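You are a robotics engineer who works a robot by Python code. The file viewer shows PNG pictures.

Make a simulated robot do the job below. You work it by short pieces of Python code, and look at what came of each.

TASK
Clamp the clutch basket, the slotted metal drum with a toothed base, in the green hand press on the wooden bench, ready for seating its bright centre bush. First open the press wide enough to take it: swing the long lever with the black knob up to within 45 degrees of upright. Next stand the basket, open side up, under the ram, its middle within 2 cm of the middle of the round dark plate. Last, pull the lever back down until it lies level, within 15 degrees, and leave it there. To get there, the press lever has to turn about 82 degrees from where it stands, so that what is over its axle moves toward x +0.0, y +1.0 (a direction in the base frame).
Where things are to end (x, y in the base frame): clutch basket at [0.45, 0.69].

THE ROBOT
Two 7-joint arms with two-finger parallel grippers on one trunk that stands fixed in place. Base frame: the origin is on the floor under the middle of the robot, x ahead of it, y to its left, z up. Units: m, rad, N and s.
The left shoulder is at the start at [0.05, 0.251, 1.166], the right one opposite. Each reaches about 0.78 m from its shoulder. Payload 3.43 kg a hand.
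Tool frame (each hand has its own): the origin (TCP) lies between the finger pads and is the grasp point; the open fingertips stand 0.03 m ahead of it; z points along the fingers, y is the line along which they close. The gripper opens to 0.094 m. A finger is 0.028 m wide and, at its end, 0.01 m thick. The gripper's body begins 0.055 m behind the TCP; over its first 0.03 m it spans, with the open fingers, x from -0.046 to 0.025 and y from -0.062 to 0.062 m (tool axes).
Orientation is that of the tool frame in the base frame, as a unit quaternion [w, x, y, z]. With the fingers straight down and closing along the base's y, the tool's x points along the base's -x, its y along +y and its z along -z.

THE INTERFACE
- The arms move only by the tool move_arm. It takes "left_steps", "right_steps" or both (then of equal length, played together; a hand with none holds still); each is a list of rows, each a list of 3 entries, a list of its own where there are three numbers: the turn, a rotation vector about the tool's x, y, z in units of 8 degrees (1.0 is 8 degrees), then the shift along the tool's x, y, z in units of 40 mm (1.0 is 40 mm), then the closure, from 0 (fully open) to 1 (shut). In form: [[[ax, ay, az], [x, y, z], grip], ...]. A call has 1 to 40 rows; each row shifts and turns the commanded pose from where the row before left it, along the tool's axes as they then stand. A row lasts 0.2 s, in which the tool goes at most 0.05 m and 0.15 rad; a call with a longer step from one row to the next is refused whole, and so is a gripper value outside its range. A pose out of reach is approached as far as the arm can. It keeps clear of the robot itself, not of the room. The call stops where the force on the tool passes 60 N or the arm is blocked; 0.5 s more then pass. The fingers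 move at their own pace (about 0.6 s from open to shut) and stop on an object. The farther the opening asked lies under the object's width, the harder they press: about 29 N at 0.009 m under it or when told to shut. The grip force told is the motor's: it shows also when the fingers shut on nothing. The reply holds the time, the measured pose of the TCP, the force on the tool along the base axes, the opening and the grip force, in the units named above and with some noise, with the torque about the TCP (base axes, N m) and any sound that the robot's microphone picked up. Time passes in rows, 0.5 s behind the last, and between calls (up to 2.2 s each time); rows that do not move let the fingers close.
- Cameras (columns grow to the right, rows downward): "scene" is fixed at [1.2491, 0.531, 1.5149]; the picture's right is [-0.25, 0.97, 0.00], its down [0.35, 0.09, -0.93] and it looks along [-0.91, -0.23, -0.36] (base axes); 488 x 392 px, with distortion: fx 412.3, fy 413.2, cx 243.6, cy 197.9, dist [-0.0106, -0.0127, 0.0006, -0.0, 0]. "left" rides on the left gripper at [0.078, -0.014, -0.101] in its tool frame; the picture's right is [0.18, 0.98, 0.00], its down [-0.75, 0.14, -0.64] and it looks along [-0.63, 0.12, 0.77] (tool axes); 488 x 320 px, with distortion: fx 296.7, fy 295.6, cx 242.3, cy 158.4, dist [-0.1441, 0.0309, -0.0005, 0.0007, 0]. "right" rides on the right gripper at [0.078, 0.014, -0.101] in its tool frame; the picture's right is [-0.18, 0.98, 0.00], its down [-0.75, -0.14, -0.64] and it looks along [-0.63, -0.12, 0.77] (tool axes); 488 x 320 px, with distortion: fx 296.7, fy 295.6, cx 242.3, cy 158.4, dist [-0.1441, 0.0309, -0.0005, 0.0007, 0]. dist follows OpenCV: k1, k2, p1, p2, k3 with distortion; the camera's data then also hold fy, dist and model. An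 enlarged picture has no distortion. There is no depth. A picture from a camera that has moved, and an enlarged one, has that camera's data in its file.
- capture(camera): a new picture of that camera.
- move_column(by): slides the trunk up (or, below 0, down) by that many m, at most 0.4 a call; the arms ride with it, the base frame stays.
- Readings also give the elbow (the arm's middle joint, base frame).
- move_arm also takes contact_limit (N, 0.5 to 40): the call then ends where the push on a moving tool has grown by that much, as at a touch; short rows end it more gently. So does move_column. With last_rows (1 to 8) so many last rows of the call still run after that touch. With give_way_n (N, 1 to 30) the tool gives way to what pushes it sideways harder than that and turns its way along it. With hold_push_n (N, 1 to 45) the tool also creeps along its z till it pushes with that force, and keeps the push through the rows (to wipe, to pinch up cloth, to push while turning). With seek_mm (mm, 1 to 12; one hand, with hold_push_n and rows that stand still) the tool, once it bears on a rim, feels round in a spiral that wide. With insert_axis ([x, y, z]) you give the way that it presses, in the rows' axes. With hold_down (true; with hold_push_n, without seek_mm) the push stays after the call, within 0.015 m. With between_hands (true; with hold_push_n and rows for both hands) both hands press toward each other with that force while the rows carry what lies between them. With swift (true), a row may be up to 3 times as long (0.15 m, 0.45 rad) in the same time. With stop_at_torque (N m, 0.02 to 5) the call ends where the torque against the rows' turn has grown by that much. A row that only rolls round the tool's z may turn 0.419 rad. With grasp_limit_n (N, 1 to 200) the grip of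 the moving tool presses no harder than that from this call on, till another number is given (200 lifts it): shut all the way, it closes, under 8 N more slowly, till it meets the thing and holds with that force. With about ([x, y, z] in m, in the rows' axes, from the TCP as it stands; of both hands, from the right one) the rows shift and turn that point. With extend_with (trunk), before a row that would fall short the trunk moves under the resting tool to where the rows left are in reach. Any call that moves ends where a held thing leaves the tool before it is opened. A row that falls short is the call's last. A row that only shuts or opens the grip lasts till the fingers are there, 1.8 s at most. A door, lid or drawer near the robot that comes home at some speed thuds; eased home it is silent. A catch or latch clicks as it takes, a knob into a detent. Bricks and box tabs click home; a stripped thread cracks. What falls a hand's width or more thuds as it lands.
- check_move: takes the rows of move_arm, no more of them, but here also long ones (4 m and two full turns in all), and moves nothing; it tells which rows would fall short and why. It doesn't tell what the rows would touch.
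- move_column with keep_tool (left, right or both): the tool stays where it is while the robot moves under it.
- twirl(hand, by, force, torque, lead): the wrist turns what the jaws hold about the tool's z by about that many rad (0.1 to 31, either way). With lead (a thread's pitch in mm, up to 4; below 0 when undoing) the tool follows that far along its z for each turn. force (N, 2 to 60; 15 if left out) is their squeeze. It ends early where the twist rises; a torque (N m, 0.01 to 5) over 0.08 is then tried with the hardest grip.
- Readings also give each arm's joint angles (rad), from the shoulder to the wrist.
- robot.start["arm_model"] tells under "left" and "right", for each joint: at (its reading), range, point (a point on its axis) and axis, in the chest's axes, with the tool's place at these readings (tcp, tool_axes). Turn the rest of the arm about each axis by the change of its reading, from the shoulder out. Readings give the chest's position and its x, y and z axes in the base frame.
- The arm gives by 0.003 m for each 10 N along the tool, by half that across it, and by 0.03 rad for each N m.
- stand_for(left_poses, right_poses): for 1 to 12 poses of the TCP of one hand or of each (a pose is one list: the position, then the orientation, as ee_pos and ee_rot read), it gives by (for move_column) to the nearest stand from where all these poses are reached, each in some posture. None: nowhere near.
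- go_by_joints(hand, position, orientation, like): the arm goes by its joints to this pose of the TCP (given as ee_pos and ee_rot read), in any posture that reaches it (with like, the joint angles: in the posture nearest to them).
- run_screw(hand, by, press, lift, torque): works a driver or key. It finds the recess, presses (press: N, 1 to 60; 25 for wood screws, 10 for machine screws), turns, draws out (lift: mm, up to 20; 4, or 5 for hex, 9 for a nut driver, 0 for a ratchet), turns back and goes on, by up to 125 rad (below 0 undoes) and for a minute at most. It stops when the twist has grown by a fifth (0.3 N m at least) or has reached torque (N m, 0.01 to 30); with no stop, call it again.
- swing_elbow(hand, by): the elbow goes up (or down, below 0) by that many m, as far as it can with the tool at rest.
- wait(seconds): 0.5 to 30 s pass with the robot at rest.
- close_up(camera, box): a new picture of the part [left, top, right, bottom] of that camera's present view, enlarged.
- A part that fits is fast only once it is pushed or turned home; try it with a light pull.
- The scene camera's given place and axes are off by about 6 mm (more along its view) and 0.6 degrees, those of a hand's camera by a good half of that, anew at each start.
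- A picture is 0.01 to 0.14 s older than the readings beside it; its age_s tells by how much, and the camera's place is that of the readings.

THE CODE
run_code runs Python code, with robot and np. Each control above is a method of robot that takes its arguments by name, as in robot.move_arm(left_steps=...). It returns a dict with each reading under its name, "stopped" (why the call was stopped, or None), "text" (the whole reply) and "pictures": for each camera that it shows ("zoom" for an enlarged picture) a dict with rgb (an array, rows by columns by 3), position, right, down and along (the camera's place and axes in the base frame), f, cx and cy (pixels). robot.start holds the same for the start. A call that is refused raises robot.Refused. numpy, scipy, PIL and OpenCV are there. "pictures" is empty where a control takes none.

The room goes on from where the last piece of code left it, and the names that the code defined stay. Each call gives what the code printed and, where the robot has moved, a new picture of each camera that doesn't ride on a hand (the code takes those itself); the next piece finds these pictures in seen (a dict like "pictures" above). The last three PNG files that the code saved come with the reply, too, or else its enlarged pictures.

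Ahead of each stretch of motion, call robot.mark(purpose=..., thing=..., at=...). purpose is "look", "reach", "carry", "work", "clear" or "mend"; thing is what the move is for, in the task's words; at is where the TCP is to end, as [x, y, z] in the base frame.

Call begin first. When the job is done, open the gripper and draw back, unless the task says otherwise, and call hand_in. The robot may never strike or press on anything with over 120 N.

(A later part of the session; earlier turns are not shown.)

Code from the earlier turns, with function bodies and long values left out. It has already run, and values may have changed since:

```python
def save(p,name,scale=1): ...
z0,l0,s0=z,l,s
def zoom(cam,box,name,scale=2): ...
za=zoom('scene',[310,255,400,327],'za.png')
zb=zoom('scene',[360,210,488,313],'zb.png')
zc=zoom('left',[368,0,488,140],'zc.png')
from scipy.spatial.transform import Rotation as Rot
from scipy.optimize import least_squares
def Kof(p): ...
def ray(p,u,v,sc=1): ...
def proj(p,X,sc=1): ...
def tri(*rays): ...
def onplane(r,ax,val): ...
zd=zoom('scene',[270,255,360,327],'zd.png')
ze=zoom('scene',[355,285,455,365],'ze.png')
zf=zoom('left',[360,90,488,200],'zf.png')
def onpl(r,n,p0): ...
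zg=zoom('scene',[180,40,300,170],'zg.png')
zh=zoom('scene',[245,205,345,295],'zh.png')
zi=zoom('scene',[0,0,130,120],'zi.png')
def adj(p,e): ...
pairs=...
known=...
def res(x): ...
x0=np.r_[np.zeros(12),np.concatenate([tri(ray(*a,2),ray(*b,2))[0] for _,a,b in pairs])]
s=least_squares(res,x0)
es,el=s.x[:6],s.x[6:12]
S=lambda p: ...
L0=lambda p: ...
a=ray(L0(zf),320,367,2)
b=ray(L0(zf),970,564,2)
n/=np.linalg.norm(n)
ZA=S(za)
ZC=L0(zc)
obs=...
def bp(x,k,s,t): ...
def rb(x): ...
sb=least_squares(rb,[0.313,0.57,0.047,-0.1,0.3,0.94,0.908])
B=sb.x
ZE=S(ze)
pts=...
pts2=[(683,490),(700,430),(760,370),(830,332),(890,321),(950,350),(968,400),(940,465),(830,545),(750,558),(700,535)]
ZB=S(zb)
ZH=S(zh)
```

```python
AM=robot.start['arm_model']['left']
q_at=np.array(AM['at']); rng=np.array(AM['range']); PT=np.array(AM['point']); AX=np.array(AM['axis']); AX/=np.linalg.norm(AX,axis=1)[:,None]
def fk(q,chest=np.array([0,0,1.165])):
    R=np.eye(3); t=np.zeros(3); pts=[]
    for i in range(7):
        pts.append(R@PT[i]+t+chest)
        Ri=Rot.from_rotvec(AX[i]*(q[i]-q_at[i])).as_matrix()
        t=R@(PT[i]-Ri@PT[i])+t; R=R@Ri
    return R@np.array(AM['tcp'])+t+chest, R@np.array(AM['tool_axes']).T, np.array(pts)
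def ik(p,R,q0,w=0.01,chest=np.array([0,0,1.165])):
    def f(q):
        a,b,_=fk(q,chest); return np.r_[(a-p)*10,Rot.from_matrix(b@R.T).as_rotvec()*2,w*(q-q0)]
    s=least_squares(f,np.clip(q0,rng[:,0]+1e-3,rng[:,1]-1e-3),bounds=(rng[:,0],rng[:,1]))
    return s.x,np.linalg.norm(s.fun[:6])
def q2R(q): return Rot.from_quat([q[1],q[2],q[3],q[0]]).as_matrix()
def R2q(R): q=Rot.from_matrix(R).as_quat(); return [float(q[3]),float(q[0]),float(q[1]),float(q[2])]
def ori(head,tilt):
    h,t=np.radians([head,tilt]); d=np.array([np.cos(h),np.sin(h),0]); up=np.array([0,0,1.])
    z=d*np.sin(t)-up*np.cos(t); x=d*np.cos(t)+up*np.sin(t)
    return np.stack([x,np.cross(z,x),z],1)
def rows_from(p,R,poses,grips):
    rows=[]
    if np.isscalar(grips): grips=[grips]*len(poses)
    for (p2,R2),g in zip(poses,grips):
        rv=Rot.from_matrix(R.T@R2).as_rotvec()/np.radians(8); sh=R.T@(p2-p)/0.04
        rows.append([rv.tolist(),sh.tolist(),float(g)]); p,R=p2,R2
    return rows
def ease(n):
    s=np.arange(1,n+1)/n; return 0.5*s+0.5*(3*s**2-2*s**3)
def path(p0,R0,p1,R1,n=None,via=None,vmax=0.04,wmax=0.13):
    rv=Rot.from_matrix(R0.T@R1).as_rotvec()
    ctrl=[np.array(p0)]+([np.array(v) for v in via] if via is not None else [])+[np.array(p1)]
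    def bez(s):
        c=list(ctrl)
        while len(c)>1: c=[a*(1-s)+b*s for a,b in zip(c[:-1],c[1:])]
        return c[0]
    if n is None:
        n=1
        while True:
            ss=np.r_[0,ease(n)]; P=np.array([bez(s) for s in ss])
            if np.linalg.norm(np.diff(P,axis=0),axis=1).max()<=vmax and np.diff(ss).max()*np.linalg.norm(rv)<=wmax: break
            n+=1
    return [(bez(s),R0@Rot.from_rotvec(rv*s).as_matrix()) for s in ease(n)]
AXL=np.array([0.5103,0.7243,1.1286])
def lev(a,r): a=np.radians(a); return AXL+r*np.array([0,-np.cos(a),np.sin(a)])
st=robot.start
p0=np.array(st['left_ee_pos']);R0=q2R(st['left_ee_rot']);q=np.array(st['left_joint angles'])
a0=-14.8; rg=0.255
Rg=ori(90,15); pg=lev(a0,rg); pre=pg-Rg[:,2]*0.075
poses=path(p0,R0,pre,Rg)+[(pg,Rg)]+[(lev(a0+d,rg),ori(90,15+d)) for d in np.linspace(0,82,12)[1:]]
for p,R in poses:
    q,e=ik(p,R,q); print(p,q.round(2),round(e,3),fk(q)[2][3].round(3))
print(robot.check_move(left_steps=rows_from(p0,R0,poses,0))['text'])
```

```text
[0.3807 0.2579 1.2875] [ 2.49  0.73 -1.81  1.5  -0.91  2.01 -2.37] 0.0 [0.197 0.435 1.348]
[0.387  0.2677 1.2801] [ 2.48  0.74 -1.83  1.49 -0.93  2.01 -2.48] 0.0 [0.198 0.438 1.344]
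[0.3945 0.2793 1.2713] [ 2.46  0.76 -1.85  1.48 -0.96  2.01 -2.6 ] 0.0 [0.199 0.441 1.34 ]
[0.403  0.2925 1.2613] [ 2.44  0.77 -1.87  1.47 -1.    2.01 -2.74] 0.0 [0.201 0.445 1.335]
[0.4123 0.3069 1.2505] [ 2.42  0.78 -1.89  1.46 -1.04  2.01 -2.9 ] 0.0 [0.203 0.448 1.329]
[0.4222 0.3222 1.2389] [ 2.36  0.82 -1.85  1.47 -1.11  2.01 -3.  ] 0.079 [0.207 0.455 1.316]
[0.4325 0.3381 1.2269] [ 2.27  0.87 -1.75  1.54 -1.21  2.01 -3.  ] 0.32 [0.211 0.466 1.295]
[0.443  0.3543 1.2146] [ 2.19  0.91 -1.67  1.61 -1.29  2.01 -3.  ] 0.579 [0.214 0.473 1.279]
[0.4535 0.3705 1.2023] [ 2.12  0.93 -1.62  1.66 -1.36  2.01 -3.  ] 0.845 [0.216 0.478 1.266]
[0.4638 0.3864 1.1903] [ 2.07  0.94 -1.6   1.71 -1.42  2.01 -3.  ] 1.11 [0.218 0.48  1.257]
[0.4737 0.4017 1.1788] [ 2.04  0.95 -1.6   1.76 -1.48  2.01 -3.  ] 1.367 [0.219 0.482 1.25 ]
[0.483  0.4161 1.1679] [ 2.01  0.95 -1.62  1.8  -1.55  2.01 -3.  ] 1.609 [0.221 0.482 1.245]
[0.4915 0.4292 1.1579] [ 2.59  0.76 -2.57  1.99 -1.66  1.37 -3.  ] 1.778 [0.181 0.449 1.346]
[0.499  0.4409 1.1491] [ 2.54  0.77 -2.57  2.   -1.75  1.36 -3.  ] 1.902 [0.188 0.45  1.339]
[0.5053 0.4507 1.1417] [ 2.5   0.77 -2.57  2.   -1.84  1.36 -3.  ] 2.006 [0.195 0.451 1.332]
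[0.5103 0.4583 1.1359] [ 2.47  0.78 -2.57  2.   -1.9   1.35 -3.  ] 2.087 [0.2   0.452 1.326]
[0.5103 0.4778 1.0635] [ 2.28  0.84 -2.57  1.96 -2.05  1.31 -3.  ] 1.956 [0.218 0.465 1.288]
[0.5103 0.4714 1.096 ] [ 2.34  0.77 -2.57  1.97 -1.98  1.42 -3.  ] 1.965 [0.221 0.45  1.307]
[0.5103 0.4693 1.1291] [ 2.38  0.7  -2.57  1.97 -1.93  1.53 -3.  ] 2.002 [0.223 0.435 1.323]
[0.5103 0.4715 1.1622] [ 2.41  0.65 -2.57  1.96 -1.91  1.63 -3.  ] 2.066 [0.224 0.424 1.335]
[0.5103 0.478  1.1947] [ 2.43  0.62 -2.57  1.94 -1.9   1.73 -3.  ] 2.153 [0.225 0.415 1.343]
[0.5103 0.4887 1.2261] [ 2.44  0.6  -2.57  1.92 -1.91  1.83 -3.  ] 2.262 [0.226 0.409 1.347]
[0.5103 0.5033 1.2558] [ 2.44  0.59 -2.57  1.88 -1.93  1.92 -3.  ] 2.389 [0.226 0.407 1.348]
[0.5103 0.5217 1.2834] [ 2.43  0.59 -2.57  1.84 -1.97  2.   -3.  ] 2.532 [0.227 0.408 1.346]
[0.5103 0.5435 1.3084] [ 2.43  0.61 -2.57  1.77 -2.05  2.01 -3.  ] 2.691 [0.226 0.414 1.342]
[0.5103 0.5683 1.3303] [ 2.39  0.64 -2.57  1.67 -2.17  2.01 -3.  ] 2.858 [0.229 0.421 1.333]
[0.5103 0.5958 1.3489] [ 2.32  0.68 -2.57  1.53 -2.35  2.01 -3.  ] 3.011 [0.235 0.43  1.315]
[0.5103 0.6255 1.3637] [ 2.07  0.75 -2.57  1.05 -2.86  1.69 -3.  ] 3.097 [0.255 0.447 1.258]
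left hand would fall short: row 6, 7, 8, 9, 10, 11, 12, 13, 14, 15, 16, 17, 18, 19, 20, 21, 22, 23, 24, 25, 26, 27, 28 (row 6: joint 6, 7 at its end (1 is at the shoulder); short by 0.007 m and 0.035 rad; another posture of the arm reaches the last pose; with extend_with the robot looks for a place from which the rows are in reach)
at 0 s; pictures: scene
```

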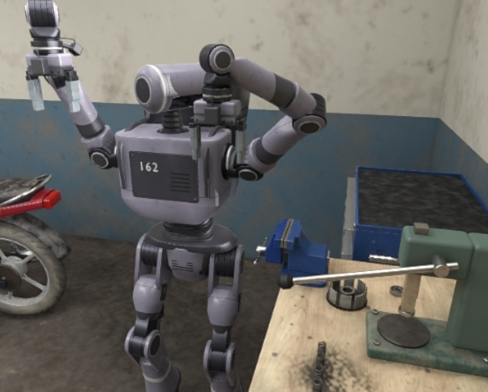

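```python
FL=np.diag([-1.,-1,1])
def orid(h,t): return ori(h,t)@FL
q=np.array(st['left_joint angles'])
Rg=orid(90,15); pg=lev(a0,rg); pre=pg-Rg[:,2]*0.075
poses=path(p0,R0,pre,Rg)+[(pg,Rg)]+[(lev(a0+d,rg),orid(90,15+d)) for d in np.linspace(0,82,8)[1:]]
Rb=orid(85.5,48)
pb=np.array([0.356,0.557,0.945])
pe,Re=poses[-1]
poses+=[(pe-Re[:,2]*0.06,Re)]+path(pe-Re[:,2]*0.06,Re,pb+[0,-0.03,0.07],Rb,n=8)+[(pb,Rb),(pb+[0,0,0.05],Rb),(pb+[0.137,0.12,0.05],Rb)]
for p,R in poses:
    q,e=ik(p,R,q); print(p,q.round(2),round(e,3),fk(q)[2][3].round(3))
print(robot.check_move(left_steps=rows_from(p0,R0,poses,0))['text'])
ZG=S(zg)
print([onplane(ray(ZG,*uv,2),0,0.3758+0.046)-[0.3758,0.251,1.2933] for uv in [(272,412),(358,415),(275,510),(358,512)]])
```

```text
[0.3807 0.2579 1.2875] [ 2.49  0.74 -1.8   1.51 -0.92  2.   -2.25] 0.0 [0.196 0.437 1.347]
[0.387  0.2677 1.2801] [ 2.48  0.76 -1.83  1.52 -0.95  1.99 -2.21] 0.0 [0.195 0.441 1.344]
[0.3945 0.2793 1.2713] [ 2.48  0.78 -1.86  1.52 -0.98  1.97 -2.16] 0.0 [0.193 0.446 1.34 ]
[0.403  0.2925 1.2613] [ 2.47  0.8  -1.89  1.53 -1.02  1.95 -2.1 ] 0.0 [0.192 0.451 1.335]
[0.4123 0.3069 1.2505] [ 2.47  0.82 -1.92  1.53 -1.07  1.93 -2.04] 0.0 [0.191 0.455 1.331]
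[0.4222 0.3222 1.2389] [ 2.46  0.83 -1.96  1.52 -1.11  1.91 -1.97] 0.0 [0.191 0.459 1.326]
[0.4325 0.3381 1.2269] [ 2.44  0.85 -1.99  1.51 -1.16  1.89 -1.9 ] 0.0 [0.192 0.462 1.321]
[0.443  0.3543 1.2146] [ 2.43  0.86 -2.02  1.49 -1.2   1.86 -1.82] 0.0 [0.193 0.465 1.317]
[0.4535 0.3705 1.2023] [ 2.41  0.86 -2.06  1.46 -1.24  1.84 -1.75] 0.0 [0.195 0.466 1.312]
[0.4638 0.3864 1.1903] [ 2.39  0.87 -2.09  1.43 -1.28  1.81 -1.68] 0.0 [0.198 0.467 1.308]
[0.4737 0.4017 1.1788] [ 2.36  0.86 -2.12  1.39 -1.31  1.79 -1.61] 0.0 [0.202 0.466 1.305]
[0.483  0.4161 1.1679] [ 2.34  0.86 -2.14  1.35 -1.34  1.77 -1.55] 0.0 [0.207 0.465 1.301]
[0.4915 0.4292 1.1579] [ 2.31  0.85 -2.16  1.3  -1.36  1.75 -1.49] 0.0 [0.212 0.463 1.298]
[0.499  0.4409 1.1491] [ 2.28  0.84 -2.18  1.25 -1.37  1.73 -1.44] 0.0 [0.218 0.461 1.294]
[0.5053 0.4507 1.1417] [ 2.26  0.83 -2.19  1.21 -1.38  1.71 -1.4 ] 0.0 [0.223 0.459 1.292]
[0.5103 0.4583 1.1359] [ 2.24  0.82 -2.2   1.17 -1.38  1.7  -1.37] 0.0 [0.227 0.457 1.289]
[0.5103 0.4778 1.0635] [ 2.13  0.89 -2.24  1.24 -1.43  1.55 -1.34] 0.0 [0.225 0.473 1.261]
[0.5103 0.4697 1.1149] [ 2.23  0.8  -2.28  1.28 -1.54  1.66 -1.28] 0.0 [0.23  0.454 1.289]
[0.5103 0.4722 1.1669] [ 2.31  0.71 -2.33  1.27 -1.64  1.76 -1.28] 0.0 [0.233 0.434 1.313]
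[0.5103 0.4852 1.2172] [ 2.37  0.64 -2.39  1.24 -1.75  1.81 -1.34] 0.0 [0.232 0.418 1.332]
[0.5103 0.5082 1.2639] [ 2.42  0.59 -2.48  1.2  -1.89  1.81 -1.42] 0.0 [0.229 0.407 1.346]
[0.5103 0.5402 1.305 ] [ 2.45  0.58 -2.57  1.17 -2.05  1.76 -1.49] 0.0 [0.225 0.404 1.352]
[0.5103 0.5798 1.3387] [ 2.44  0.63 -2.57  1.12 -2.3   1.71 -1.55] 0.0 [0.223 0.417 1.342]
[0.5103 0.6255 1.3637] [ 2.39  0.7  -2.57  1.05 -2.57  1.61 -1.58] 0.0 [0.222 0.434 1.326]
[0.5103 0.5659 1.3564] [ 2.41  0.65 -2.54  1.2  -2.53  1.78 -1.54] 0.0 [0.225 0.421 1.336]
[0.4973 0.5627 1.3277] [ 2.43  0.71 -2.52  1.32 -2.49  1.84 -1.49] 0.0 [0.215 0.435 1.332]
[0.479 0.558 1.287] [ 2.45  0.79 -2.5   1.47 -2.44  1.9  -1.42] 0.0 [0.202 0.454 1.323]
[0.457  0.5525 1.2384] [ 2.45  0.89 -2.48  1.63 -2.38  1.95 -1.33] 0.0 [0.187 0.474 1.307]
[0.4331 0.5465 1.1857] [ 2.44  1.   -2.46  1.77 -2.32  1.98 -1.23] 0.0 [0.172 0.495 1.286]
[0.4093 0.5405 1.133 ] [ 2.42  1.11 -2.46  1.9  -2.27  1.97 -1.14] 0.0 [0.156 0.513 1.262]
[0.3873 0.5349 1.0843] [ 2.4   1.22 -2.47  2.   -2.24  1.93 -1.08] 0.0 [0.138 0.527 1.238]
[0.369  0.5303 1.0437] [ 2.38  1.32 -2.49  2.07 -2.23  1.88 -1.04] 0.0 [0.122 0.536 1.217]
[0.356 0.527 1.015] [ 2.36  1.38 -2.51  2.1  -2.24  1.83 -1.02] 0.0 [0.109 0.541 1.201]
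[0.356 0.557 0.945] [ 2.17  1.39 -2.57  2.   -2.36  1.63 -0.95] 0.0 [0.112 0.542 1.187]
[0.356 0.557 0.995] [ 2.3   1.46 -2.49  2.04 -2.34  1.76 -1.09] 0.0 [0.094 0.546 1.183]
[0.493 0.677 0.995] [ 1.92  1.04 -2.34  1.11 -2.07  1.25 -1.41] 0.0 [0.208 0.5   1.207]
every row is in reach
[array([ 0.046 , -0.0133,  0.0937]), array([0.046, 0.018, 0.094]), array([ 0.046 , -0.0132,  0.0596]), array([0.046 , 0.0174, 0.0605])]
at 0 s; pictures: scene
```

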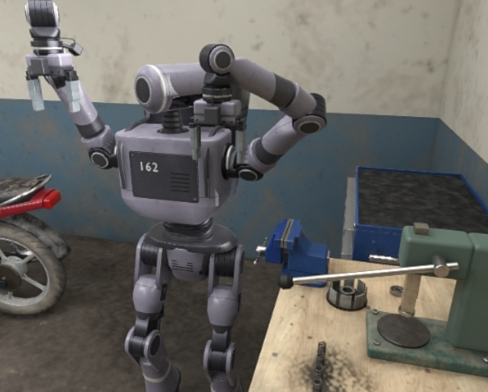

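```python
cur={'p':p0.copy(),'R':R0.copy()}
def show(r):
    print('stopped:',r['stopped']); 
    for k in ['time_s','left_ee_pos','left_ee_rot','left_ft_force','left_moment','left_opening','left_grasp_force','left_joint angles','left_elbow','chest position']: print(' ',k,r.get(k))
    extra=[l for l in r['text'].split('\n') if not l.startswith(('left_','right_','time_s','chest','trunk'))]; print(extra)
def go(poses,grips,**kw):
    r=robot.move_arm(left_steps=rows_from(cur['p'],cur['R'],poses,grips),**kw)
    if r['stopped']: cur['p'],cur['R']=np.array(r['left_ee_pos']),q2R(r['left_ee_rot'])
    else: cur['p'],cur['R']=poses[-1][0].copy(),poses[-1][1].copy()
    show(r); print('  err',np.array(r['left_ee_pos'])-poses[-1][0],Rot.from_matrix(q2R(r['left_ee_rot'])@poses[-1][1].T).as_rotvec())
    return r
def G(w): return 1-w/0.094
def cap(cam,name,sc=2):
    p=robot.capture(camera=cam)['pictures'][cam]; save(p,name,sc); return p
Rg=orid(90,14.8); pg=lev(a0,rg); pre=pg-Rg[:,2]*0.07
poses=path(p0,R0,pre,Rg,via=[pre-Rg[:,2]*0.07])
robot.mark(purpose='reach',thing='press lever',at=pg.tolist())
r=go(poses,np.linspace(0,G(0.055),len(poses)))
l1=cap('left','l1.png')
print(proj(l1,[lev(a0,x) for x in (0,0.1,0.2,0.255,0.281,0.297)],2))
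```

```text
stopped: None
  time_s 3.6
  left_ee_pos [0.509, 0.4599, 1.13]
  left_ee_rot [-0.092, 0.702, -0.701, -0.09]
  left_ft_force [-0.3, 0.0, -0.6]
  left_moment [0.04, -0.01, 0.0]
  left_opening 0.0548
  left_grasp_force 0.0
  left_joint angles [2.251, 0.822, -2.236, 1.185, -1.367, 1.674, -1.367]
  left_elbow [0.224, 0.4584, 1.2877]
  chest position [0.0001, 0.0009, 1.1645]
["left joints allow a turn about the tool's z of: [1.571, -4.363]"]
  err [-0.0013  0.     -0.0011] [-0.0003 -0.003   0.001 ]
[[403.616  557.3658]
 [422.0551 458.678 ]
 [453.2764 295.4546]
 [480.3182 157.676 ]
 [496.7298  75.6149]
 [508.2102  18.8983]]
at 4 s; pictures: scene, l1.png
```

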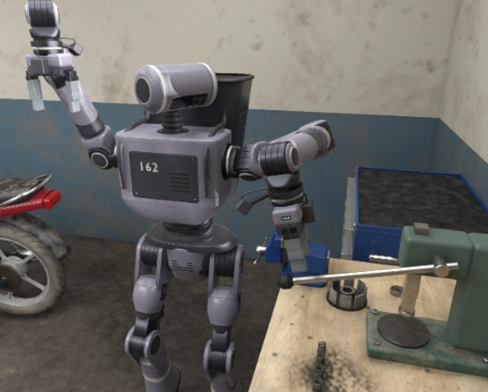

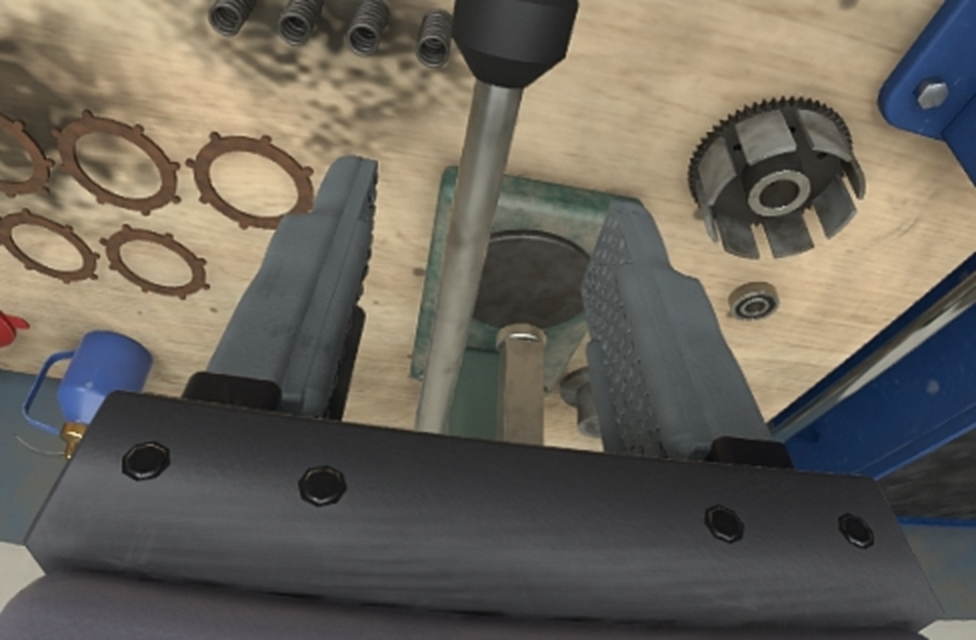

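```python
z1=zoom('left',[320,35,470,140],'z1.png')
poses=path(cur['p'],cur['R'],pg,Rg,vmax=0.025)
r=go(poses+[(pg,Rg)],[G(0.055)]*len(poses)+[1])
z2=zoom('scene',[240,200,380,312],'z2.png')
```

```text
z1.png {'f': 793.6, 'cx': -202.0, 'cy': 370.9} (321, 488, 3)
stopped: None
  time_s 6.1
  left_ee_pos [0.5101, 0.4799, 1.0644]
  left_ee_rot [0.093, -0.701, 0.701, 0.089]
  left_ft_force [0.5, -0.1, 0.5]
  left_moment [0.04, 0.0, 0.01]
  left_opening 0.0186
  left_grasp_force 29.2
  left_joint angles [2.114, 0.908, -2.196, 1.241, -1.457, 1.566, -1.344]
  left_elbow [0.2267, 0.4764, 1.2547]
  chest position [0.0001, 0.0009, 1.1652]
["left joints allow a turn about the tool's z of: [1.571, -4.363]"]
  err [-0.0002  0.0021  0.0009] [-0.0001 -0.0056 -0.0007]
z2.png {'f': 1434.0, 'cx': 12.4, 'cy': -6.2} (392, 488, 3)
at 6 s; pictures: scene, z1.png, z2.png
```

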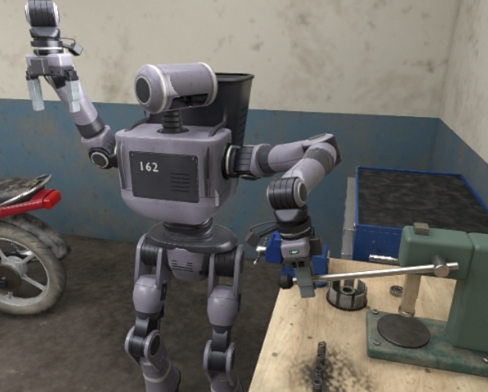

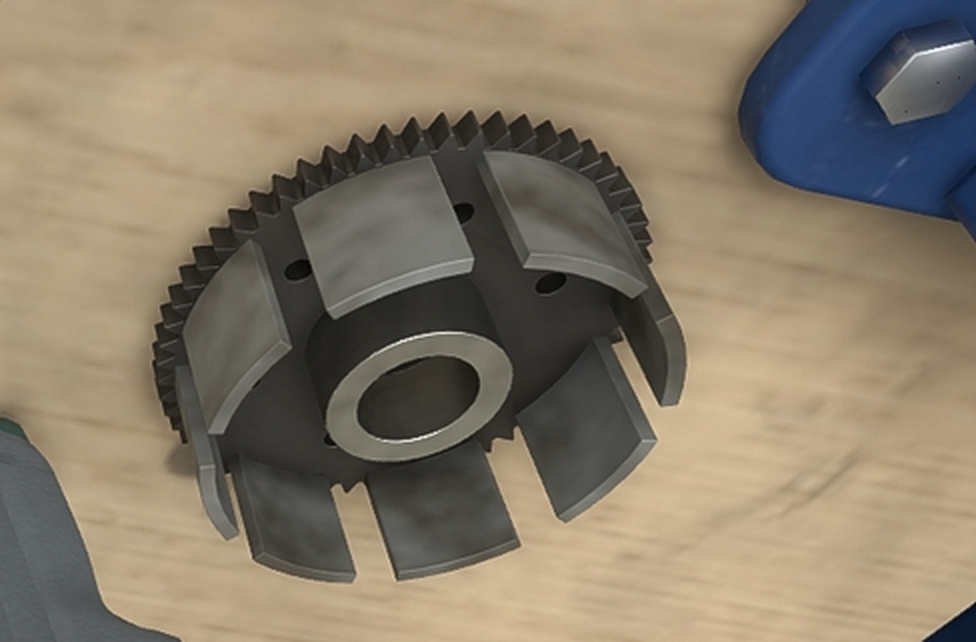

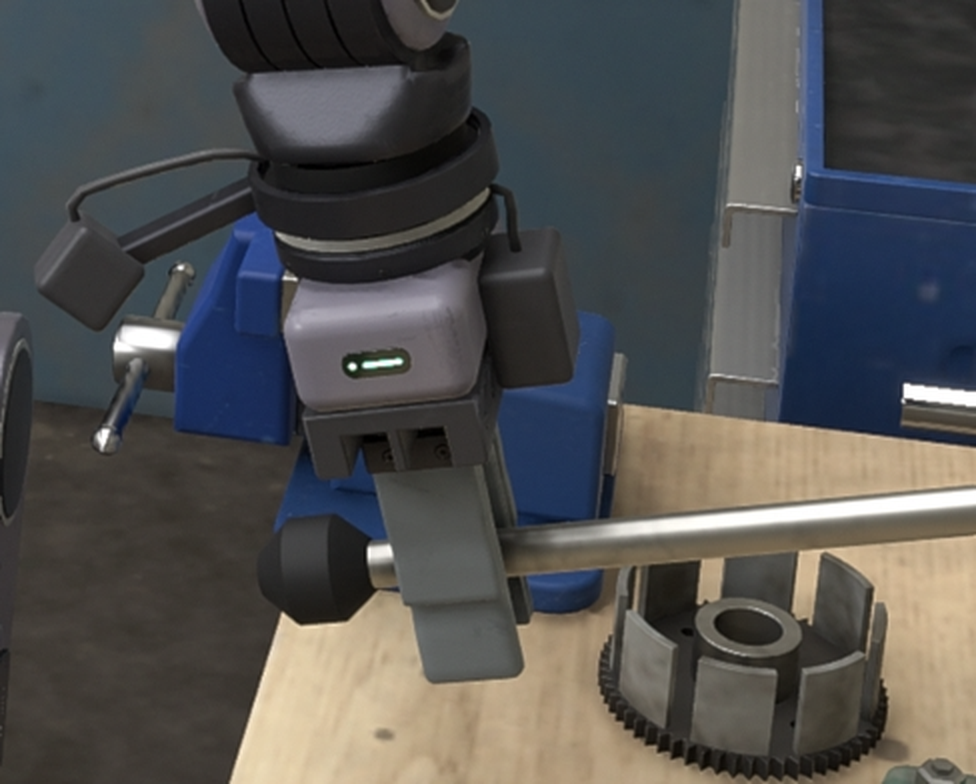

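```python
r=robot.capture(camera='left'); print(r['text']); l2=r['pictures']['left']; save(l2,'l2.png',2)
```

```text
taken
at 6 s; pictures: l2.png
```

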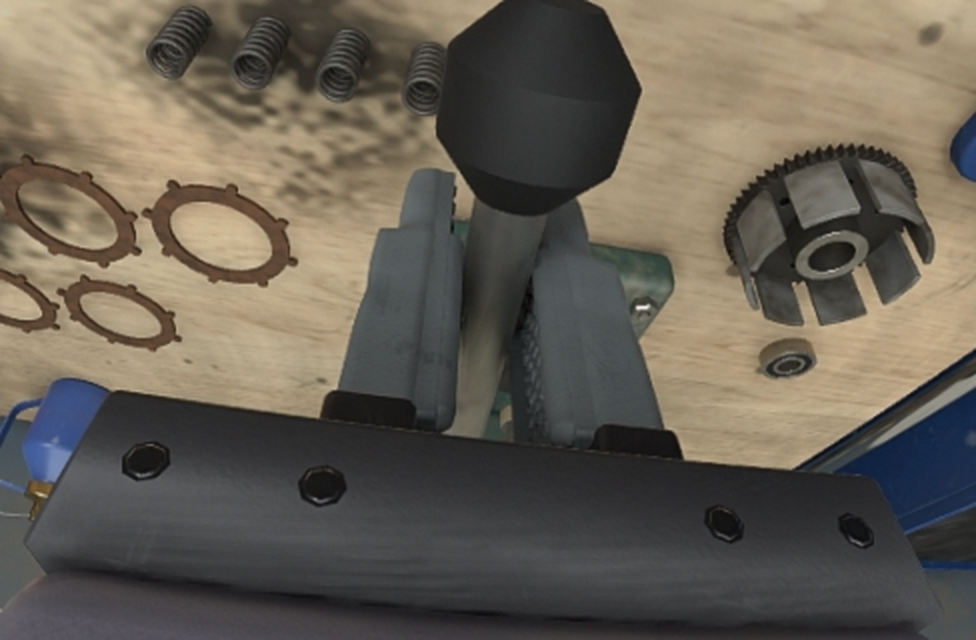

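```python
a1=a0+82
poses=[(lev(a0+82*s,rg),orid(90,14.8+82*s)) for s in ease(20)]
robot.mark(purpose='work',thing='press lever',at=poses[-1][0].tolist())
r=go(poses,1,give_way_n=14)
z3=zoom('scene',[260,100,488,360],'z3.png')
l3=cap('left','l3.png')
print(proj(S(z3),[lev(a1,0.297),AXL],2))
```

```text
stopped: stopped in row 13 (left hand): the held thing left the tool; the commanded pose is now the measured one
  time_s 9.0
  left_ee_pos [0.5099, 0.505, 1.2614]
  left_ee_rot [-0.345, 0.621, -0.616, -0.34]
  left_ft_force [-0.9, -0.2, 0.0]
  left_moment [0.0, 0.0, 0.01]
  left_opening 0.0003
  left_grasp_force 22.6
  left_joint angles [2.381, 0.635, -2.356, 1.187, -1.915, 1.859, -1.433]
  left_elbow [0.2291, 0.4165, 1.3367]
  chest position [0.0001, 0.001, 1.1653]
["left joints allow a turn about the tool's z of: [1.571, -4.363]", 'stopped in row 13 (left hand): the held thing left the tool; the commanded pose is now the measured one']
  err [-0.0004 -0.1205 -0.1023] [-0.678  -0.0102 -0.0006]
z3.png {'f': 617.7, 'cx': 114.4, 'cy': 147.4} (392, 488, 3)
[[685.7623  49.9554]
 [821.5315 503.8789]]
at 9 s; pictures: scene, z3.png, l3.png
```

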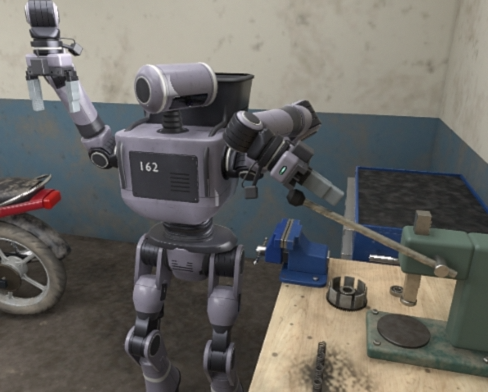

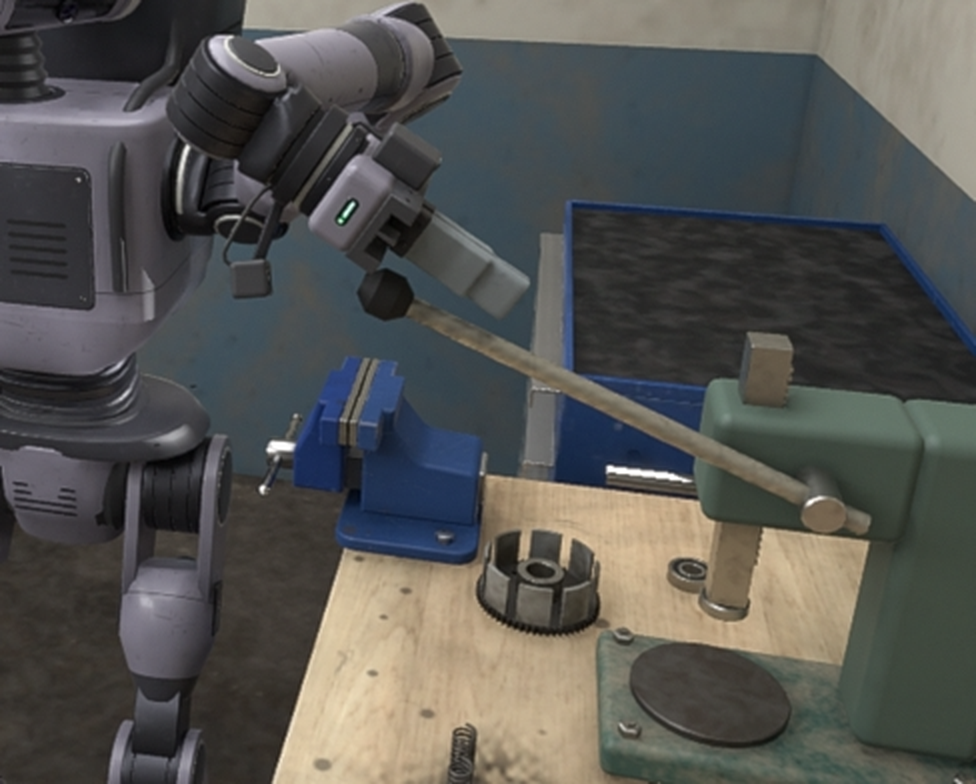

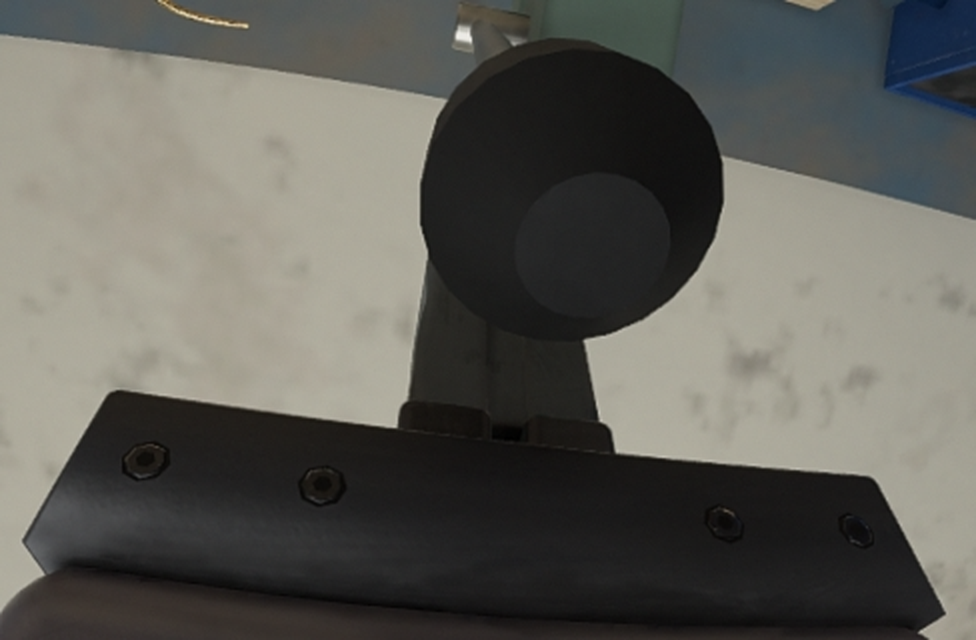

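```python
kn=onplane(ray(S(z3),386,294,2),0,AXL[0]); d=kn-AXL
aN=np.degrees(np.arctan2(d[2],-d[1])); print(kn,np.linalg.norm(d),aN)
print('ram top',onplane(ray(S(z3),752,348,2),0,0.461),'foot',onplane(ray(S(z3),727,621,2),0,0.466))
def side(a,skew):
    a=np.radians(a); k=np.radians(skew)
    rin=np.array([0,np.cos(a),-np.sin(a)]); X=np.array([1.,0,0])
    z=X*np.cos(k)+rin*np.sin(k); x=rin*np.cos(k)-X*np.sin(k)
    return np.stack([x,np.cross(z,x),z],1)
# hand model: boxes in the tool frame
def hand_boxes(w):
    h=w/2
    return {'f+':([-.014,h,0.008],[.014,h+.011,.03]),'f-':([-.014,-h-.011,0.008],[.014,-h,.03]),
            'g+':([-.017,h-.002,-.055],[.017,h+.015,.008]),'g-':([-.017,-h-.015,-.055],[.017,-h+.002,.008]),
            'body':([-.026,-max(.05,h+.016),-.075],[.026,max(.05,h+.016),-.053]),'body2':([-.03,-.052,-.108],[.03,.052,-.075]),
            'box':([-.047,-.018,-.096],[-.025,.018,-.059]),'wrist':([-.04,-.04,-.23],[.04,.04,-.108]),'cam':([.062,-.032,-.132],[.105,.004,-.09])}
def hand_pts(w):
    out={}
    for k,(lo,hi) in hand_boxes(w).items():
        g=[np.linspace(a,b,max(2,int((b-a)/0.004)+1)) for a,b in zip(lo,hi)]
        out[k]=np.stack(np.meshgrid(*g),-1).reshape(-1,3)
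    return out
def sdbox(P,lo,hi):
    lo,hi=np.array(lo),np.array(hi); d=np.abs(P-(lo+hi)/2)-(hi-lo)/2
    return np.linalg.norm(np.maximum(d,0),axis=-1)+np.minimum(d.max(-1),0)
def sdseg(P,a,b,r):
    t=np.clip((P-a)@(b-a)/((b-a)@(b-a)),0,1); return np.linalg.norm(P-a-t[:,None]*(b-a),axis=1)-r
def sdcyl(P,c,r,z0_,z1_):
    d=np.stack([np.linalg.norm(P[:,:2]-c,axis=1)-r,np.abs(P[:,2]-(z0_+z1_)/2)-(z1_-z0_)/2],1)
    return np.linalg.norm(np.maximum(d,0),axis=-1)+np.minimum(d.max(-1),0)
PL=np.array([0.4490,0.691])
def world(P,a):
    dz=np.radians(a-a0)*0.033
    return {'rod':sdseg(P,lev(a,-0.03),lev(a,0.29),0.0075),'knob':np.linalg.norm(P-lev(a,0.297),axis=1)-0.018,
      'head':sdbox(P,[.419,.659,1.087],[.479,.79,1.168]),'ram':sdbox(P,[.4365,.6785,.985+dz],[.4615,.7035,1.183+dz]),'foot':sdcyl(P,PL,0.017,.979+dz,.989+dz),
      'col':sdbox(P,[.405,.765,.9],[.495,.9,1.168]),'base':sdbox(P,[.375,.615,.9],[.525,.9,.93]),'plate':sdcyl(P,PL,.055,.9,.938),
      'jaw':sdbox(P,[.13,.34,.9],[.258,.435,1.025]),'vbody':sdbox(P,[.155,.4,.9],[.235,.52,.985]),'vbase':sdbox(P,[.11,.38,.9],[.28,.52,.922]),'bench':sdbox(P,[.1,.385,.85],[1.5,1.1,.9]),
      'springs':sdbox(P,[.52,.505,.9],[.68,.54,.945])}
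def clear(p,R,w,a):
    best=[]
    for k,P in hand_pts(w).items():
        for n,d in world(P@R.T+p,a).items(): best.append((round(float(d.min()),3),k,n))
    return sorted(best)[:2]
qn=np.array(r['left_joint angles'])
sk=20; rs=0.25
Rs=side(aN,sk); ps=lev(aN,rs); pre=ps-Rs[:,2]*0.065
poses=path(cur['p'],cur['R'],pre,Rs,via=[cur['p']+[-0.03,-0.005,0.04],pre+[-0.03,0,0.03]])
ws=list(np.linspace(0.003,0.055,len(poses)))
p2=path(pre,Rs,ps,Rs,vmax=0.025); poses+=p2; ws+=[0.055]*len(p2)
q=qn.copy()
for (p,R),w in zip(poses,ws):
    q,e=ik(p,R,q); print(p,q.round(2),round(e,3),fk(q)[2][3].round(3),clear(p,R,w,aN))
more=[]
for a in list(np.linspace(aN,a1,5))[1:]+list(np.linspace(a1,0,6))[1:]:
    p,R=lev(a,rs),side(a,sk); more.append((p,R))
    q,e=ik(p,R,q); print(round(a),p,q.round(2),round(e,3),fk(q)[2][3].round(3),clear(p,R,0.055,a))
print(robot.check_move(left_steps=rows_from(cur['p'],cur['R'],poses+more,0))['text'])
```

```text
[0.5103 0.449  1.2404] 0.29719479604669014 22.10727575110013
ram top [0.461  0.6788 1.2079] foot [0.466  0.6913 1.0059]
[0.5073 0.5045 1.2646] [ 2.41  0.65 -2.37  1.24 -1.94  1.85 -1.46] 0.0 [0.225 0.42  1.338] [(0.011, 'body', 'knob'), (0.014, 'g+', 'knob')]
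[0.5038 0.5038 1.2681] [ 2.44  0.67 -2.39  1.3  -1.97  1.84 -1.49] 0.0 [0.218 0.424 1.341] [(0.012, 'body', 'knob'), (0.014, 'g-', 'knob')]
[0.4995 0.5027 1.2715] [ 2.48  0.69 -2.41  1.38 -2.01  1.83 -1.53] 0.0 [0.209 0.43  1.343] [(0.012, 'body', 'knob'), (0.014, 'g-', 'knob')]
[0.4945 0.5013 1.2744] [ 2.52  0.71 -2.43  1.46 -2.05  1.81 -1.57] 0.0 [0.199 0.436 1.346] [(0.012, 'body', 'knob'), (0.013, 'g-', 'knob')]
[0.4888 0.4995 1.2766] [ 2.56  0.74 -2.46  1.56 -2.09  1.79 -1.62] 0.0 [0.187 0.443 1.347] [(0.011, 'body', 'knob'), (0.014, 'g-', 'knob')]
[0.4826 0.4974 1.2779] [ 2.61  0.78 -2.49  1.66 -2.15  1.77 -1.67] 0.0 [0.175 0.451 1.348] [(0.011, 'body', 'knob'), (0.015, 'g-', 'knob')]
[0.4761 0.495  1.2781] [ 2.67  0.82 -2.52  1.75 -2.2   1.74 -1.73] 0.0 [0.161 0.46  1.347] [(0.016, 'body', 'knob'), (0.018, 'g-', 'knob')]
[0.4695 0.4923 1.2773] [ 2.73  0.86 -2.56  1.85 -2.27  1.71 -1.8 ] 0.0 [0.147 0.469 1.344] [(0.022, 'g-', 'knob'), (0.024, 'body', 'knob')]
[0.4631 0.4895 1.2754] [ 2.76  0.93 -2.57  1.94 -2.35  1.7  -1.9 ] 0.0 [0.135 0.484 1.332] [(0.025, 'g-', 'knob'), (0.028, 'f-', 'rod')]
[0.4571 0.4867 1.2725] [ 2.79  1.02 -2.57  2.03 -2.44  1.67 -2.01] 0.0 [0.122 0.498 1.315] [(0.026, 'g-', 'knob'), (0.028, 'f-', 'rod')]
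[0.4518 0.4839 1.2688] [ 2.82  1.11 -2.57  2.11 -2.53  1.64 -2.14] 0.0 [0.11  0.513 1.295] [(0.023, 'g-', 'knob'), (0.027, 'f-', 'knob')]
[0.4474 0.4812 1.2645] [ 2.85  1.21 -2.57  2.17 -2.6   1.59 -2.29] 0.0 [0.099 0.526 1.271] [(0.02, 'g-', 'knob'), (0.023, 'f-', 'knob')]
[0.4441 0.4788 1.2597] [ 2.88  1.31 -2.57  2.22 -2.66  1.53 -2.44] 0.0 [0.088 0.536 1.245] [(0.019, 'f-', 'knob'), (0.021, 'g-', 'knob')]
[0.442  0.4768 1.2548] [ 2.92  1.41 -2.57  2.26 -2.7   1.47 -2.61] 0.0 [0.079 0.543 1.217] [(0.017, 'f-', 'knob'), (0.02, 'f-', 'rod')]
[0.4411 0.4751 1.2499] [ 2.94  1.51 -2.56  2.28 -2.71  1.4  -2.78] 0.0 [0.072 0.548 1.189] [(0.017, 'f-', 'knob'), (0.021, 'f-', 'rod')]
[0.4414 0.4738 1.2451] [ 2.95  1.6  -2.54  2.29 -2.7   1.33 -2.94] 0.0 [0.067 0.549 1.164] [(0.019, 'f-', 'knob'), (0.024, 'f-', 'rod')]
[0.4426 0.473  1.2408] [ 1.9   1.63 -1.5   2.29 -2.66  1.22 -3.  ] 0.003 [0.053 0.549 1.167] [(0.021, 'f-', 'knob'), (0.025, 'f-', 'rod')]
[0.4445 0.4724 1.2369] [ 1.11  1.7  -0.76  2.28 -2.63  1.09 -3.  ] 0.001 [0.035 0.548 1.189] [(0.022, 'f-', 'knob'), (0.027, 'f-', 'rod')]
[0.4469 0.4722 1.2337] [ 0.9   1.77 -0.6   2.27 -2.6   0.98 -3.  ] 0.0 [0.023 0.545 1.208] [(0.025, 'f-', 'knob'), (0.029, 'f-', 'rod')]
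[0.4492 0.4721 1.2311] [ 0.8   1.83 -0.54  2.25 -2.59  0.89 -3.  ] 0.0 [0.015 0.541 1.224] [(0.027, 'f+', 'knob'), (0.027, 'f-', 'knob')]
[0.4616 0.4763 1.2294] [ 0.69  1.8  -0.45  2.21 -2.61  0.87 -3.  ] 0.0 [0.026 0.543 1.223] [(0.023, 'f+', 'knob'), (0.023, 'f-', 'knob')]
[0.4798 0.4824 1.2269] [ 0.49  1.77 -0.28  2.14 -2.63  0.85 -3.  ] 0.0 [0.041 0.544 1.222] [(0.02, 'f+', 'rod'), (0.02, 'f-', 'rod')]
[0.4979 0.4885 1.2244] [ 0.25  1.76 -0.06  2.07 -2.65  0.83 -3.  ] 0.0 [0.056 0.544 1.222] [(0.018, 'g+', 'rod'), (0.018, 'g-', 'rod')]
[0.5103 0.4927 1.2227] [ 0.08  1.8   0.06  2.02 -2.67  0.79 -2.94] 0.0 [0.064 0.541 1.235] [(0.018, 'g+', 'rod'), (0.018, 'g-', 'rod')]
33 [0.5103 0.5155 1.2661] [ 0.16  1.91  0.06  1.88 -2.31  0.67 -3.  ] 0.0 [0.054 0.532 1.266] [(0.018, 'g+', 'rod'), (0.018, 'g-', 'rod')]
45 [0.5103 0.5465 1.3043] [ 0.13  2.3  -0.18  1.69 -1.78  0.27 -3.  ] 0.001 [0.044 0.476 1.361] [(0.018, 'g+', 'rod'), (0.018, 'g-', 'rod')]
56 [0.5103 0.5842 1.3357] [ 0.11  2.33 -0.2   1.57 -1.57  0.22 -3.  ] 0.258 [0.048 0.471 1.367] [(0.018, 'g+', 'rod'), (0.018, 'g-', 'rod')]
67 [0.5103 0.6274 1.3591] [ 0.09  2.13  0.01  1.44 -1.57  0.43 -3.  ] 0.503 [0.055 0.503 1.325] [(0.018, 'g+', 'rod'), (0.018, 'g-', 'rod')]
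54 [0.5103 0.5765 1.3302] [ 0.1   2.36 -0.23  1.6  -1.57  0.18 -3.  ] 0.206 [0.049 0.463 1.375] [(0.018, 'g+', 'rod'), (0.018, 'g-', 'rod')]
40 [0.5103 0.5337 1.2904] [ 0.15  2.21 -0.13  1.77 -2.08  0.38 -2.85] 0.0 [0.043 0.492 1.341] [(0.018, 'g+', 'rod'), (0.018, 'g-', 'rod')]
27 [0.5103 0.5013 1.2416] [ 0.12  2.   -0.05  1.97 -2.58  0.65 -2.75] 0.0 [0.055 0.522 1.289] [(0.018, 'g+', 'rod'), (0.018, 'g-', 'rod')]
13 [0.5103 0.4811 1.1867] [-0.08  1.7   0.15  2.08 -2.86  0.87 -3.  ] 0.046 [0.073 0.546 1.205] [(0.018, 'g+', 'rod'), (0.018, 'g-', 'rod')]
0 [0.5103 0.4743 1.1286] [-0.24  1.85  0.15  2.09 -2.86  0.91 -3.  ] 0.447 [0.09  0.536 1.243] [(0.018, 'g+', 'rod'), (0.018, 'g-', 'rod')]
left hand would fall short: row 27, 28, 29, 30, 32, 33 (row 27: joint 7 at its end (1 is at the shoulder); short by 0.043 m and 0.175 rad; another posture of the arm reaches the last pose; with extend_with the robot looks for a place from which the rows are in reach)
at 9 s; pictures: scene
```

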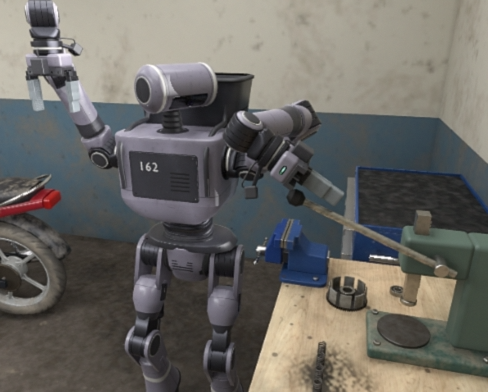

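```python
def side(a,skew,phi=0):
    a=np.radians(a); k=np.radians(skew); f=np.radians(phi)
    rin=np.array([0,np.cos(a),-np.sin(a)]); n=np.array([0,np.sin(a),np.cos(a)]); X=np.array([1.,0,0])*np.cos(f)+n*np.sin(f)
    z=X*np.cos(k)+rin*np.sin(k); x=-(rin*np.cos(k)-X*np.sin(k))
    return np.stack([x,np.cross(z,x),z],1)
import inspect
def world(P,a):
    dz=np.radians(a-a0)*0.04
    return {'rod':sdseg(P,lev(a,-0.03),lev(a,0.29),0.0075),'knob':np.linalg.norm(P-lev(a,0.297),axis=1)-0.018,
      'head':sdbox(P,[.419,.659,1.087],[.479,.79,1.168]),'ram':sdbox(P,[.4365,.6785,.985+dz],[.4615,.7035,1.183+dz]),'foot':sdcyl(P,PL,0.017,.979+dz,.989+dz),
      'axle':sdseg(P,AXL-[.04,0,0],AXL+[.01,0,0],0.013),
      'col':sdbox(P,[.405,.765,.9],[.495,.9,1.168]),'base':sdbox(P,[.375,.615,.9],[.525,.9,.93]),'plate':sdcyl(P,PL,.055,.9,.938),
      'jaw':sdbox(P,[.13,.34,.9],[.258,.435,1.025]),'vbody':sdbox(P,[.155,.4,.9],[.235,.52,.985]),'vbase':sdbox(P,[.11,.38,.9],[.28,.52,.922]),'bench':sdbox(P,[.1,.385,.85],[1.5,1.1,.9]),
      'springs':sdbox(P,[.52,.505,.9],[.68,.54,.945])}
sk=28; rs=0.25
Rs=side(aN,sk); ps=lev(aN,rs); pre=ps-Rs[:,2]*0.06
poses=path(cur['p'],cur['R'],pre,Rs,via=[cur['p']+[-0.025,-0.003,0.035],pre+[-0.012,0,0.025]])
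ws=list(np.linspace(0.003,0.05,len(poses)))
npre=len(poses)
p2=path(pre,Rs,ps,Rs,vmax=0.025); poses+=p2; ws+=[0.05]*len(p2)
q=qn.copy()
for (p,R),w in zip(poses,ws):
    q,e=ik(p,R,q); print(p,q.round(2),round(e,3),fk(q)[2][3].round(3),clear(p,R,w,aN))
more=[]
for a in list(np.linspace(aN,a1,5))[1:]+list(np.linspace(a1,0,6))[1:]:
    p,R=lev(a,rs),side(a,sk); more.append((p,R))
    q,e=ik(p,R,q); print(round(a),p,q.round(2),round(e,3),fk(q)[2][3].round(3),clear(p,R,0.05,a), R.T@(AXL-p))
print(robot.check_move(left_steps=rows_from(cur['p'],cur['R'],poses+more,0))['text'])
```

```text
[0.5073 0.5046 1.2648] [ 2.41  0.66 -2.34  1.22 -1.91  1.85 -1.4 ] 0.0 [0.224 0.422 1.336] [(0.014, 'body', 'knob'), (0.016, 'f+', 'rod')]
[0.5038 0.5037 1.2683] [ 2.44  0.7  -2.32  1.26 -1.91  1.83 -1.34] 0.0 [0.215 0.431 1.337] [(0.019, 'f+', 'rod'), (0.019, 'f-', 'rod')]
[0.4996 0.5024 1.2715] [ 2.47  0.74 -2.3   1.32 -1.91  1.81 -1.28] 0.0 [0.204 0.44  1.337] [(0.021, 'f+', 'rod'), (0.022, 'f-', 'rod')]
[0.4947 0.5003 1.2739] [ 2.5   0.79 -2.27  1.38 -1.92  1.79 -1.2 ] 0.0 [0.192 0.452 1.334] [(0.023, 'f+', 'rod'), (0.023, 'f-', 'rod')]
[0.4893 0.4977 1.2753] [ 2.54  0.85 -2.25  1.46 -1.93  1.77 -1.11] 0.0 [0.179 0.464 1.33 ] [(0.023, 'f+', 'rod'), (0.025, 'f-', 'rod')]
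[0.4836 0.4944 1.2754] [ 2.57  0.91 -2.23  1.54 -1.94  1.74 -1.02] 0.0 [0.166 0.477 1.322] [(0.024, 'f+', 'rod'), (0.025, 'f-', 'rod')]
[0.4779 0.4907 1.2741] [ 2.6   0.98 -2.21  1.63 -1.96  1.71 -0.92] 0.0 [0.153 0.49  1.312] [(0.023, 'f+', 'rod'), (0.026, 'f-', 'rod')]
[0.4723 0.4867 1.2715] [ 2.62  1.05 -2.19  1.72 -1.99  1.67 -0.82] 0.0 [0.14  0.502 1.299] [(0.023, 'f+', 'rod'), (0.025, 'f-', 'rod')]
[0.4673 0.4826 1.2679] [ 2.64  1.13 -2.17  1.81 -2.04  1.63 -0.72] 0.0 [0.128 0.513 1.284] [(0.022, 'f+', 'rod'), (0.025, 'f-', 'rod')]
[0.4629 0.4787 1.2634] [ 2.65  1.2  -2.16  1.9  -2.09  1.59 -0.62] 0.0 [0.117 0.523 1.268] [(0.022, 'f+', 'rod'), (0.024, 'f-', 'knob')]
[0.4595 0.4752 1.2584] [ 2.65  1.28 -2.15  1.98 -2.15  1.54 -0.53] 0.0 [0.108 0.531 1.251] [(0.022, 'f+', 'rod'), (0.022, 'f-', 'knob')]
[0.457  0.4722 1.2533] [ 2.65  1.34 -2.14  2.05 -2.22  1.49 -0.43] 0.0 [0.099 0.537 1.234] [(0.02, 'f-', 'knob'), (0.023, 'f+', 'knob')]
[0.4556 0.4699 1.2482] [ 2.64  1.4  -2.15  2.11 -2.29  1.44 -0.34] 0.0 [0.091 0.542 1.218] [(0.019, 'f-', 'knob'), (0.022, 'f+', 'knob')]
[0.4551 0.4682 1.2435] [ 2.63  1.46 -2.15  2.16 -2.37  1.38 -0.26] 0.0 [0.084 0.545 1.203] [(0.019, 'f-', 'knob'), (0.021, 'f+', 'knob')]
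[0.4554 0.4672 1.2393] [ 2.61  1.5  -2.16  2.2  -2.45  1.33 -0.18] 0.0 [0.078 0.547 1.192] [(0.019, 'f-', 'knob'), (0.02, 'f+', 'knob')]
[0.4563 0.4667 1.2359] [ 2.6   1.53 -2.18  2.22 -2.52  1.29 -0.11] 0.0 [0.074 0.548 1.182] [(0.019, 'f-', 'knob'), (0.02, 'f+', 'knob')]
[0.4573 0.4666 1.2333] [ 2.59  1.56 -2.19  2.24 -2.58  1.25 -0.04] 0.0 [0.07  0.549 1.176] [(0.02, 'f+', 'knob'), (0.02, 'f-', 'knob')]
[0.473  0.4743 1.2301] [ 2.56  1.53 -2.21  2.18 -2.6   1.2  -0.02] 0.0 [0.076 0.548 1.183] [(0.018, 'f+', 'rod'), (0.018, 'f-', 'rod')]
[0.4946 0.4849 1.2258] [ 2.53  1.48 -2.23  2.09 -2.62  1.13  0.01] 0.0 [0.085 0.546 1.194] [(0.016, 'g+', 'knob'), (0.016, 'g+', 'rod')]
[0.5103 0.4927 1.2227] [ 2.5   1.44 -2.24  2.02 -2.63  1.07  0.04] 0.0 [0.093 0.544 1.201] [(0.016, 'g+', 'knob'), (0.016, 'g+', 'rod')]
33 [0.5103 0.5155 1.2661] [ 2.58  1.41 -2.16  1.87 -2.33  1.05 -0.06] 0.0 [0.093 0.543 1.212] [(0.016, 'g+', 'knob'), (0.016, 'g+', 'rod')] [-0.2207  0.      0.1174]
45 [0.5103 0.5465 1.3043] [ 2.63  1.37 -2.1   1.66 -2.06  1.05 -0.18] 0.0 [0.096 0.539 1.227] [(0.016, 'g+', 'knob'), (0.016, 'g+', 'rod')] [-0.2207  0.      0.1174]
56 [0.5103 0.5842 1.3357] [ 2.63  1.3  -2.04  1.39 -1.8   1.06 -0.3 ] 0.0 [0.105 0.533 1.245] [(0.016, 'g+', 'knob'), (0.016, 'g+', 'rod')] [-0.2207  0.      0.1174]
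67 [0.5103 0.6274 1.3591] [ 2.58  1.2  -1.96  1.04 -1.54  1.1  -0.47] 0.0 [0.124 0.522 1.267] [(0.016, 'g+', 'knob'), (0.016, 'g+', 'rod')] [-0.2207 -0.      0.1174]
54 [0.5103 0.5765 1.3302] [ 2.6   1.32 -2.    1.45 -1.86  1.06 -0.28] 0.0 [0.105 0.535 1.239] [(0.016, 'g+', 'knob'), (0.016, 'g+', 'rod')] [-0.2207 -0.      0.1174]
40 [0.5103 0.5337 1.2904] [ 2.55  1.4  -2.05  1.75 -2.17  1.06 -0.14] 0.0 [0.096 0.541 1.218] [(0.016, 'g+', 'knob'), (0.016, 'g+', 'rod')] [-0.2207  0.      0.1174]
27 [0.5103 0.5013 1.2416] [ 2.47  1.44 -2.13  1.97 -2.5   1.07 -0.02] 0.0 [0.093 0.544 1.202] [(0.016, 'g+', 'knob'), (0.016, 'g+', 'rod')] [-0.2207 -0.      0.1174]
13 [0.5103 0.4811 1.1867] [ 2.64  1.4  -2.57  2.09 -2.86  1.08  0.17] 0.008 [0.095 0.542 1.211] [(0.016, 'g+', 'knob'), (0.016, 'g+', 'rod')] [-0.2207  0.      0.1174]
0 [0.5103 0.4743 1.1286] [ 2.51  1.33 -2.57  2.09 -2.86  1.15  0.08] 0.417 [0.112 0.537 1.222] [(0.016, 'g+', 'knob'), (0.016, 'g+', 'rod')] [-0.2207  0.      0.1174]
left hand would fall short: row 29 (row 29: joint 3, 5 at its end (1 is at the shoulder); short by 0.06 m and 0.244 rad; another posture of the arm reaches the last pose; with extend_with the robot looks for a place from which the rows are in reach)
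at 9 s; pictures: scene
```

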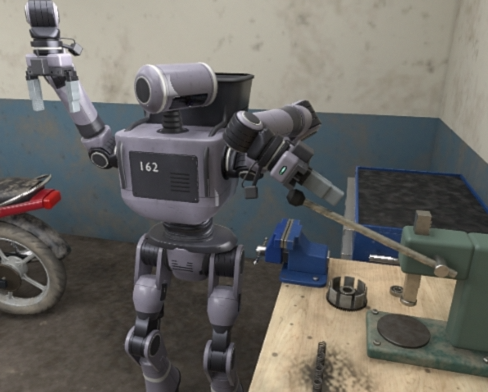

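```python
robot.mark(purpose='mend',thing='press lever',at=ps.tolist())
r=go(poses[:npre],[G(w) for w in ws[:npre]])
l4=cap('left','l4.png')
print(proj(l4,[lev(aN,x) for x in (0,0.1,0.2,0.25,0.281,0.297)],2))
z4=zoom('scene',[240,110,420,254],'z4.png')
```

```text
stopped: None
  time_s 12.9
  left_ee_pos [0.457, 0.4666, 1.2324]
  left_ee_rot [-0.478, 0.712, -0.288, 0.425]
  left_ft_force [0.3, 0.4, -0.1]
  left_moment [0.02, 0.0, 0.0]
  left_opening 0.0497
  left_grasp_force 0.0
  left_joint angles [2.436, 1.562, -2.047, 2.238, -2.581, 1.253, -0.045]
  left_elbow [0.0705, 0.5485, 1.1763]
  chest position [0.0003, 0.0005, 1.167]
["left joints allow a turn about the tool's z of: [2.967, -2.967]"]
  err [-0.0003  0.     -0.0009] [-0.0002  0.0048  0.0016]
[[422.7556 387.2904]
 [434.9946 339.5281]
 [457.81   251.4532]
 [478.3174 173.3241]
 [497.2852 101.9182]
 [510.0349  54.3801]]
z4.png {'f': 1114.2, 'cx': 9.6, 'cy': 238.9} (392, 488, 3)
at 13 s; pictures: scene, l4.png, z4.png
```

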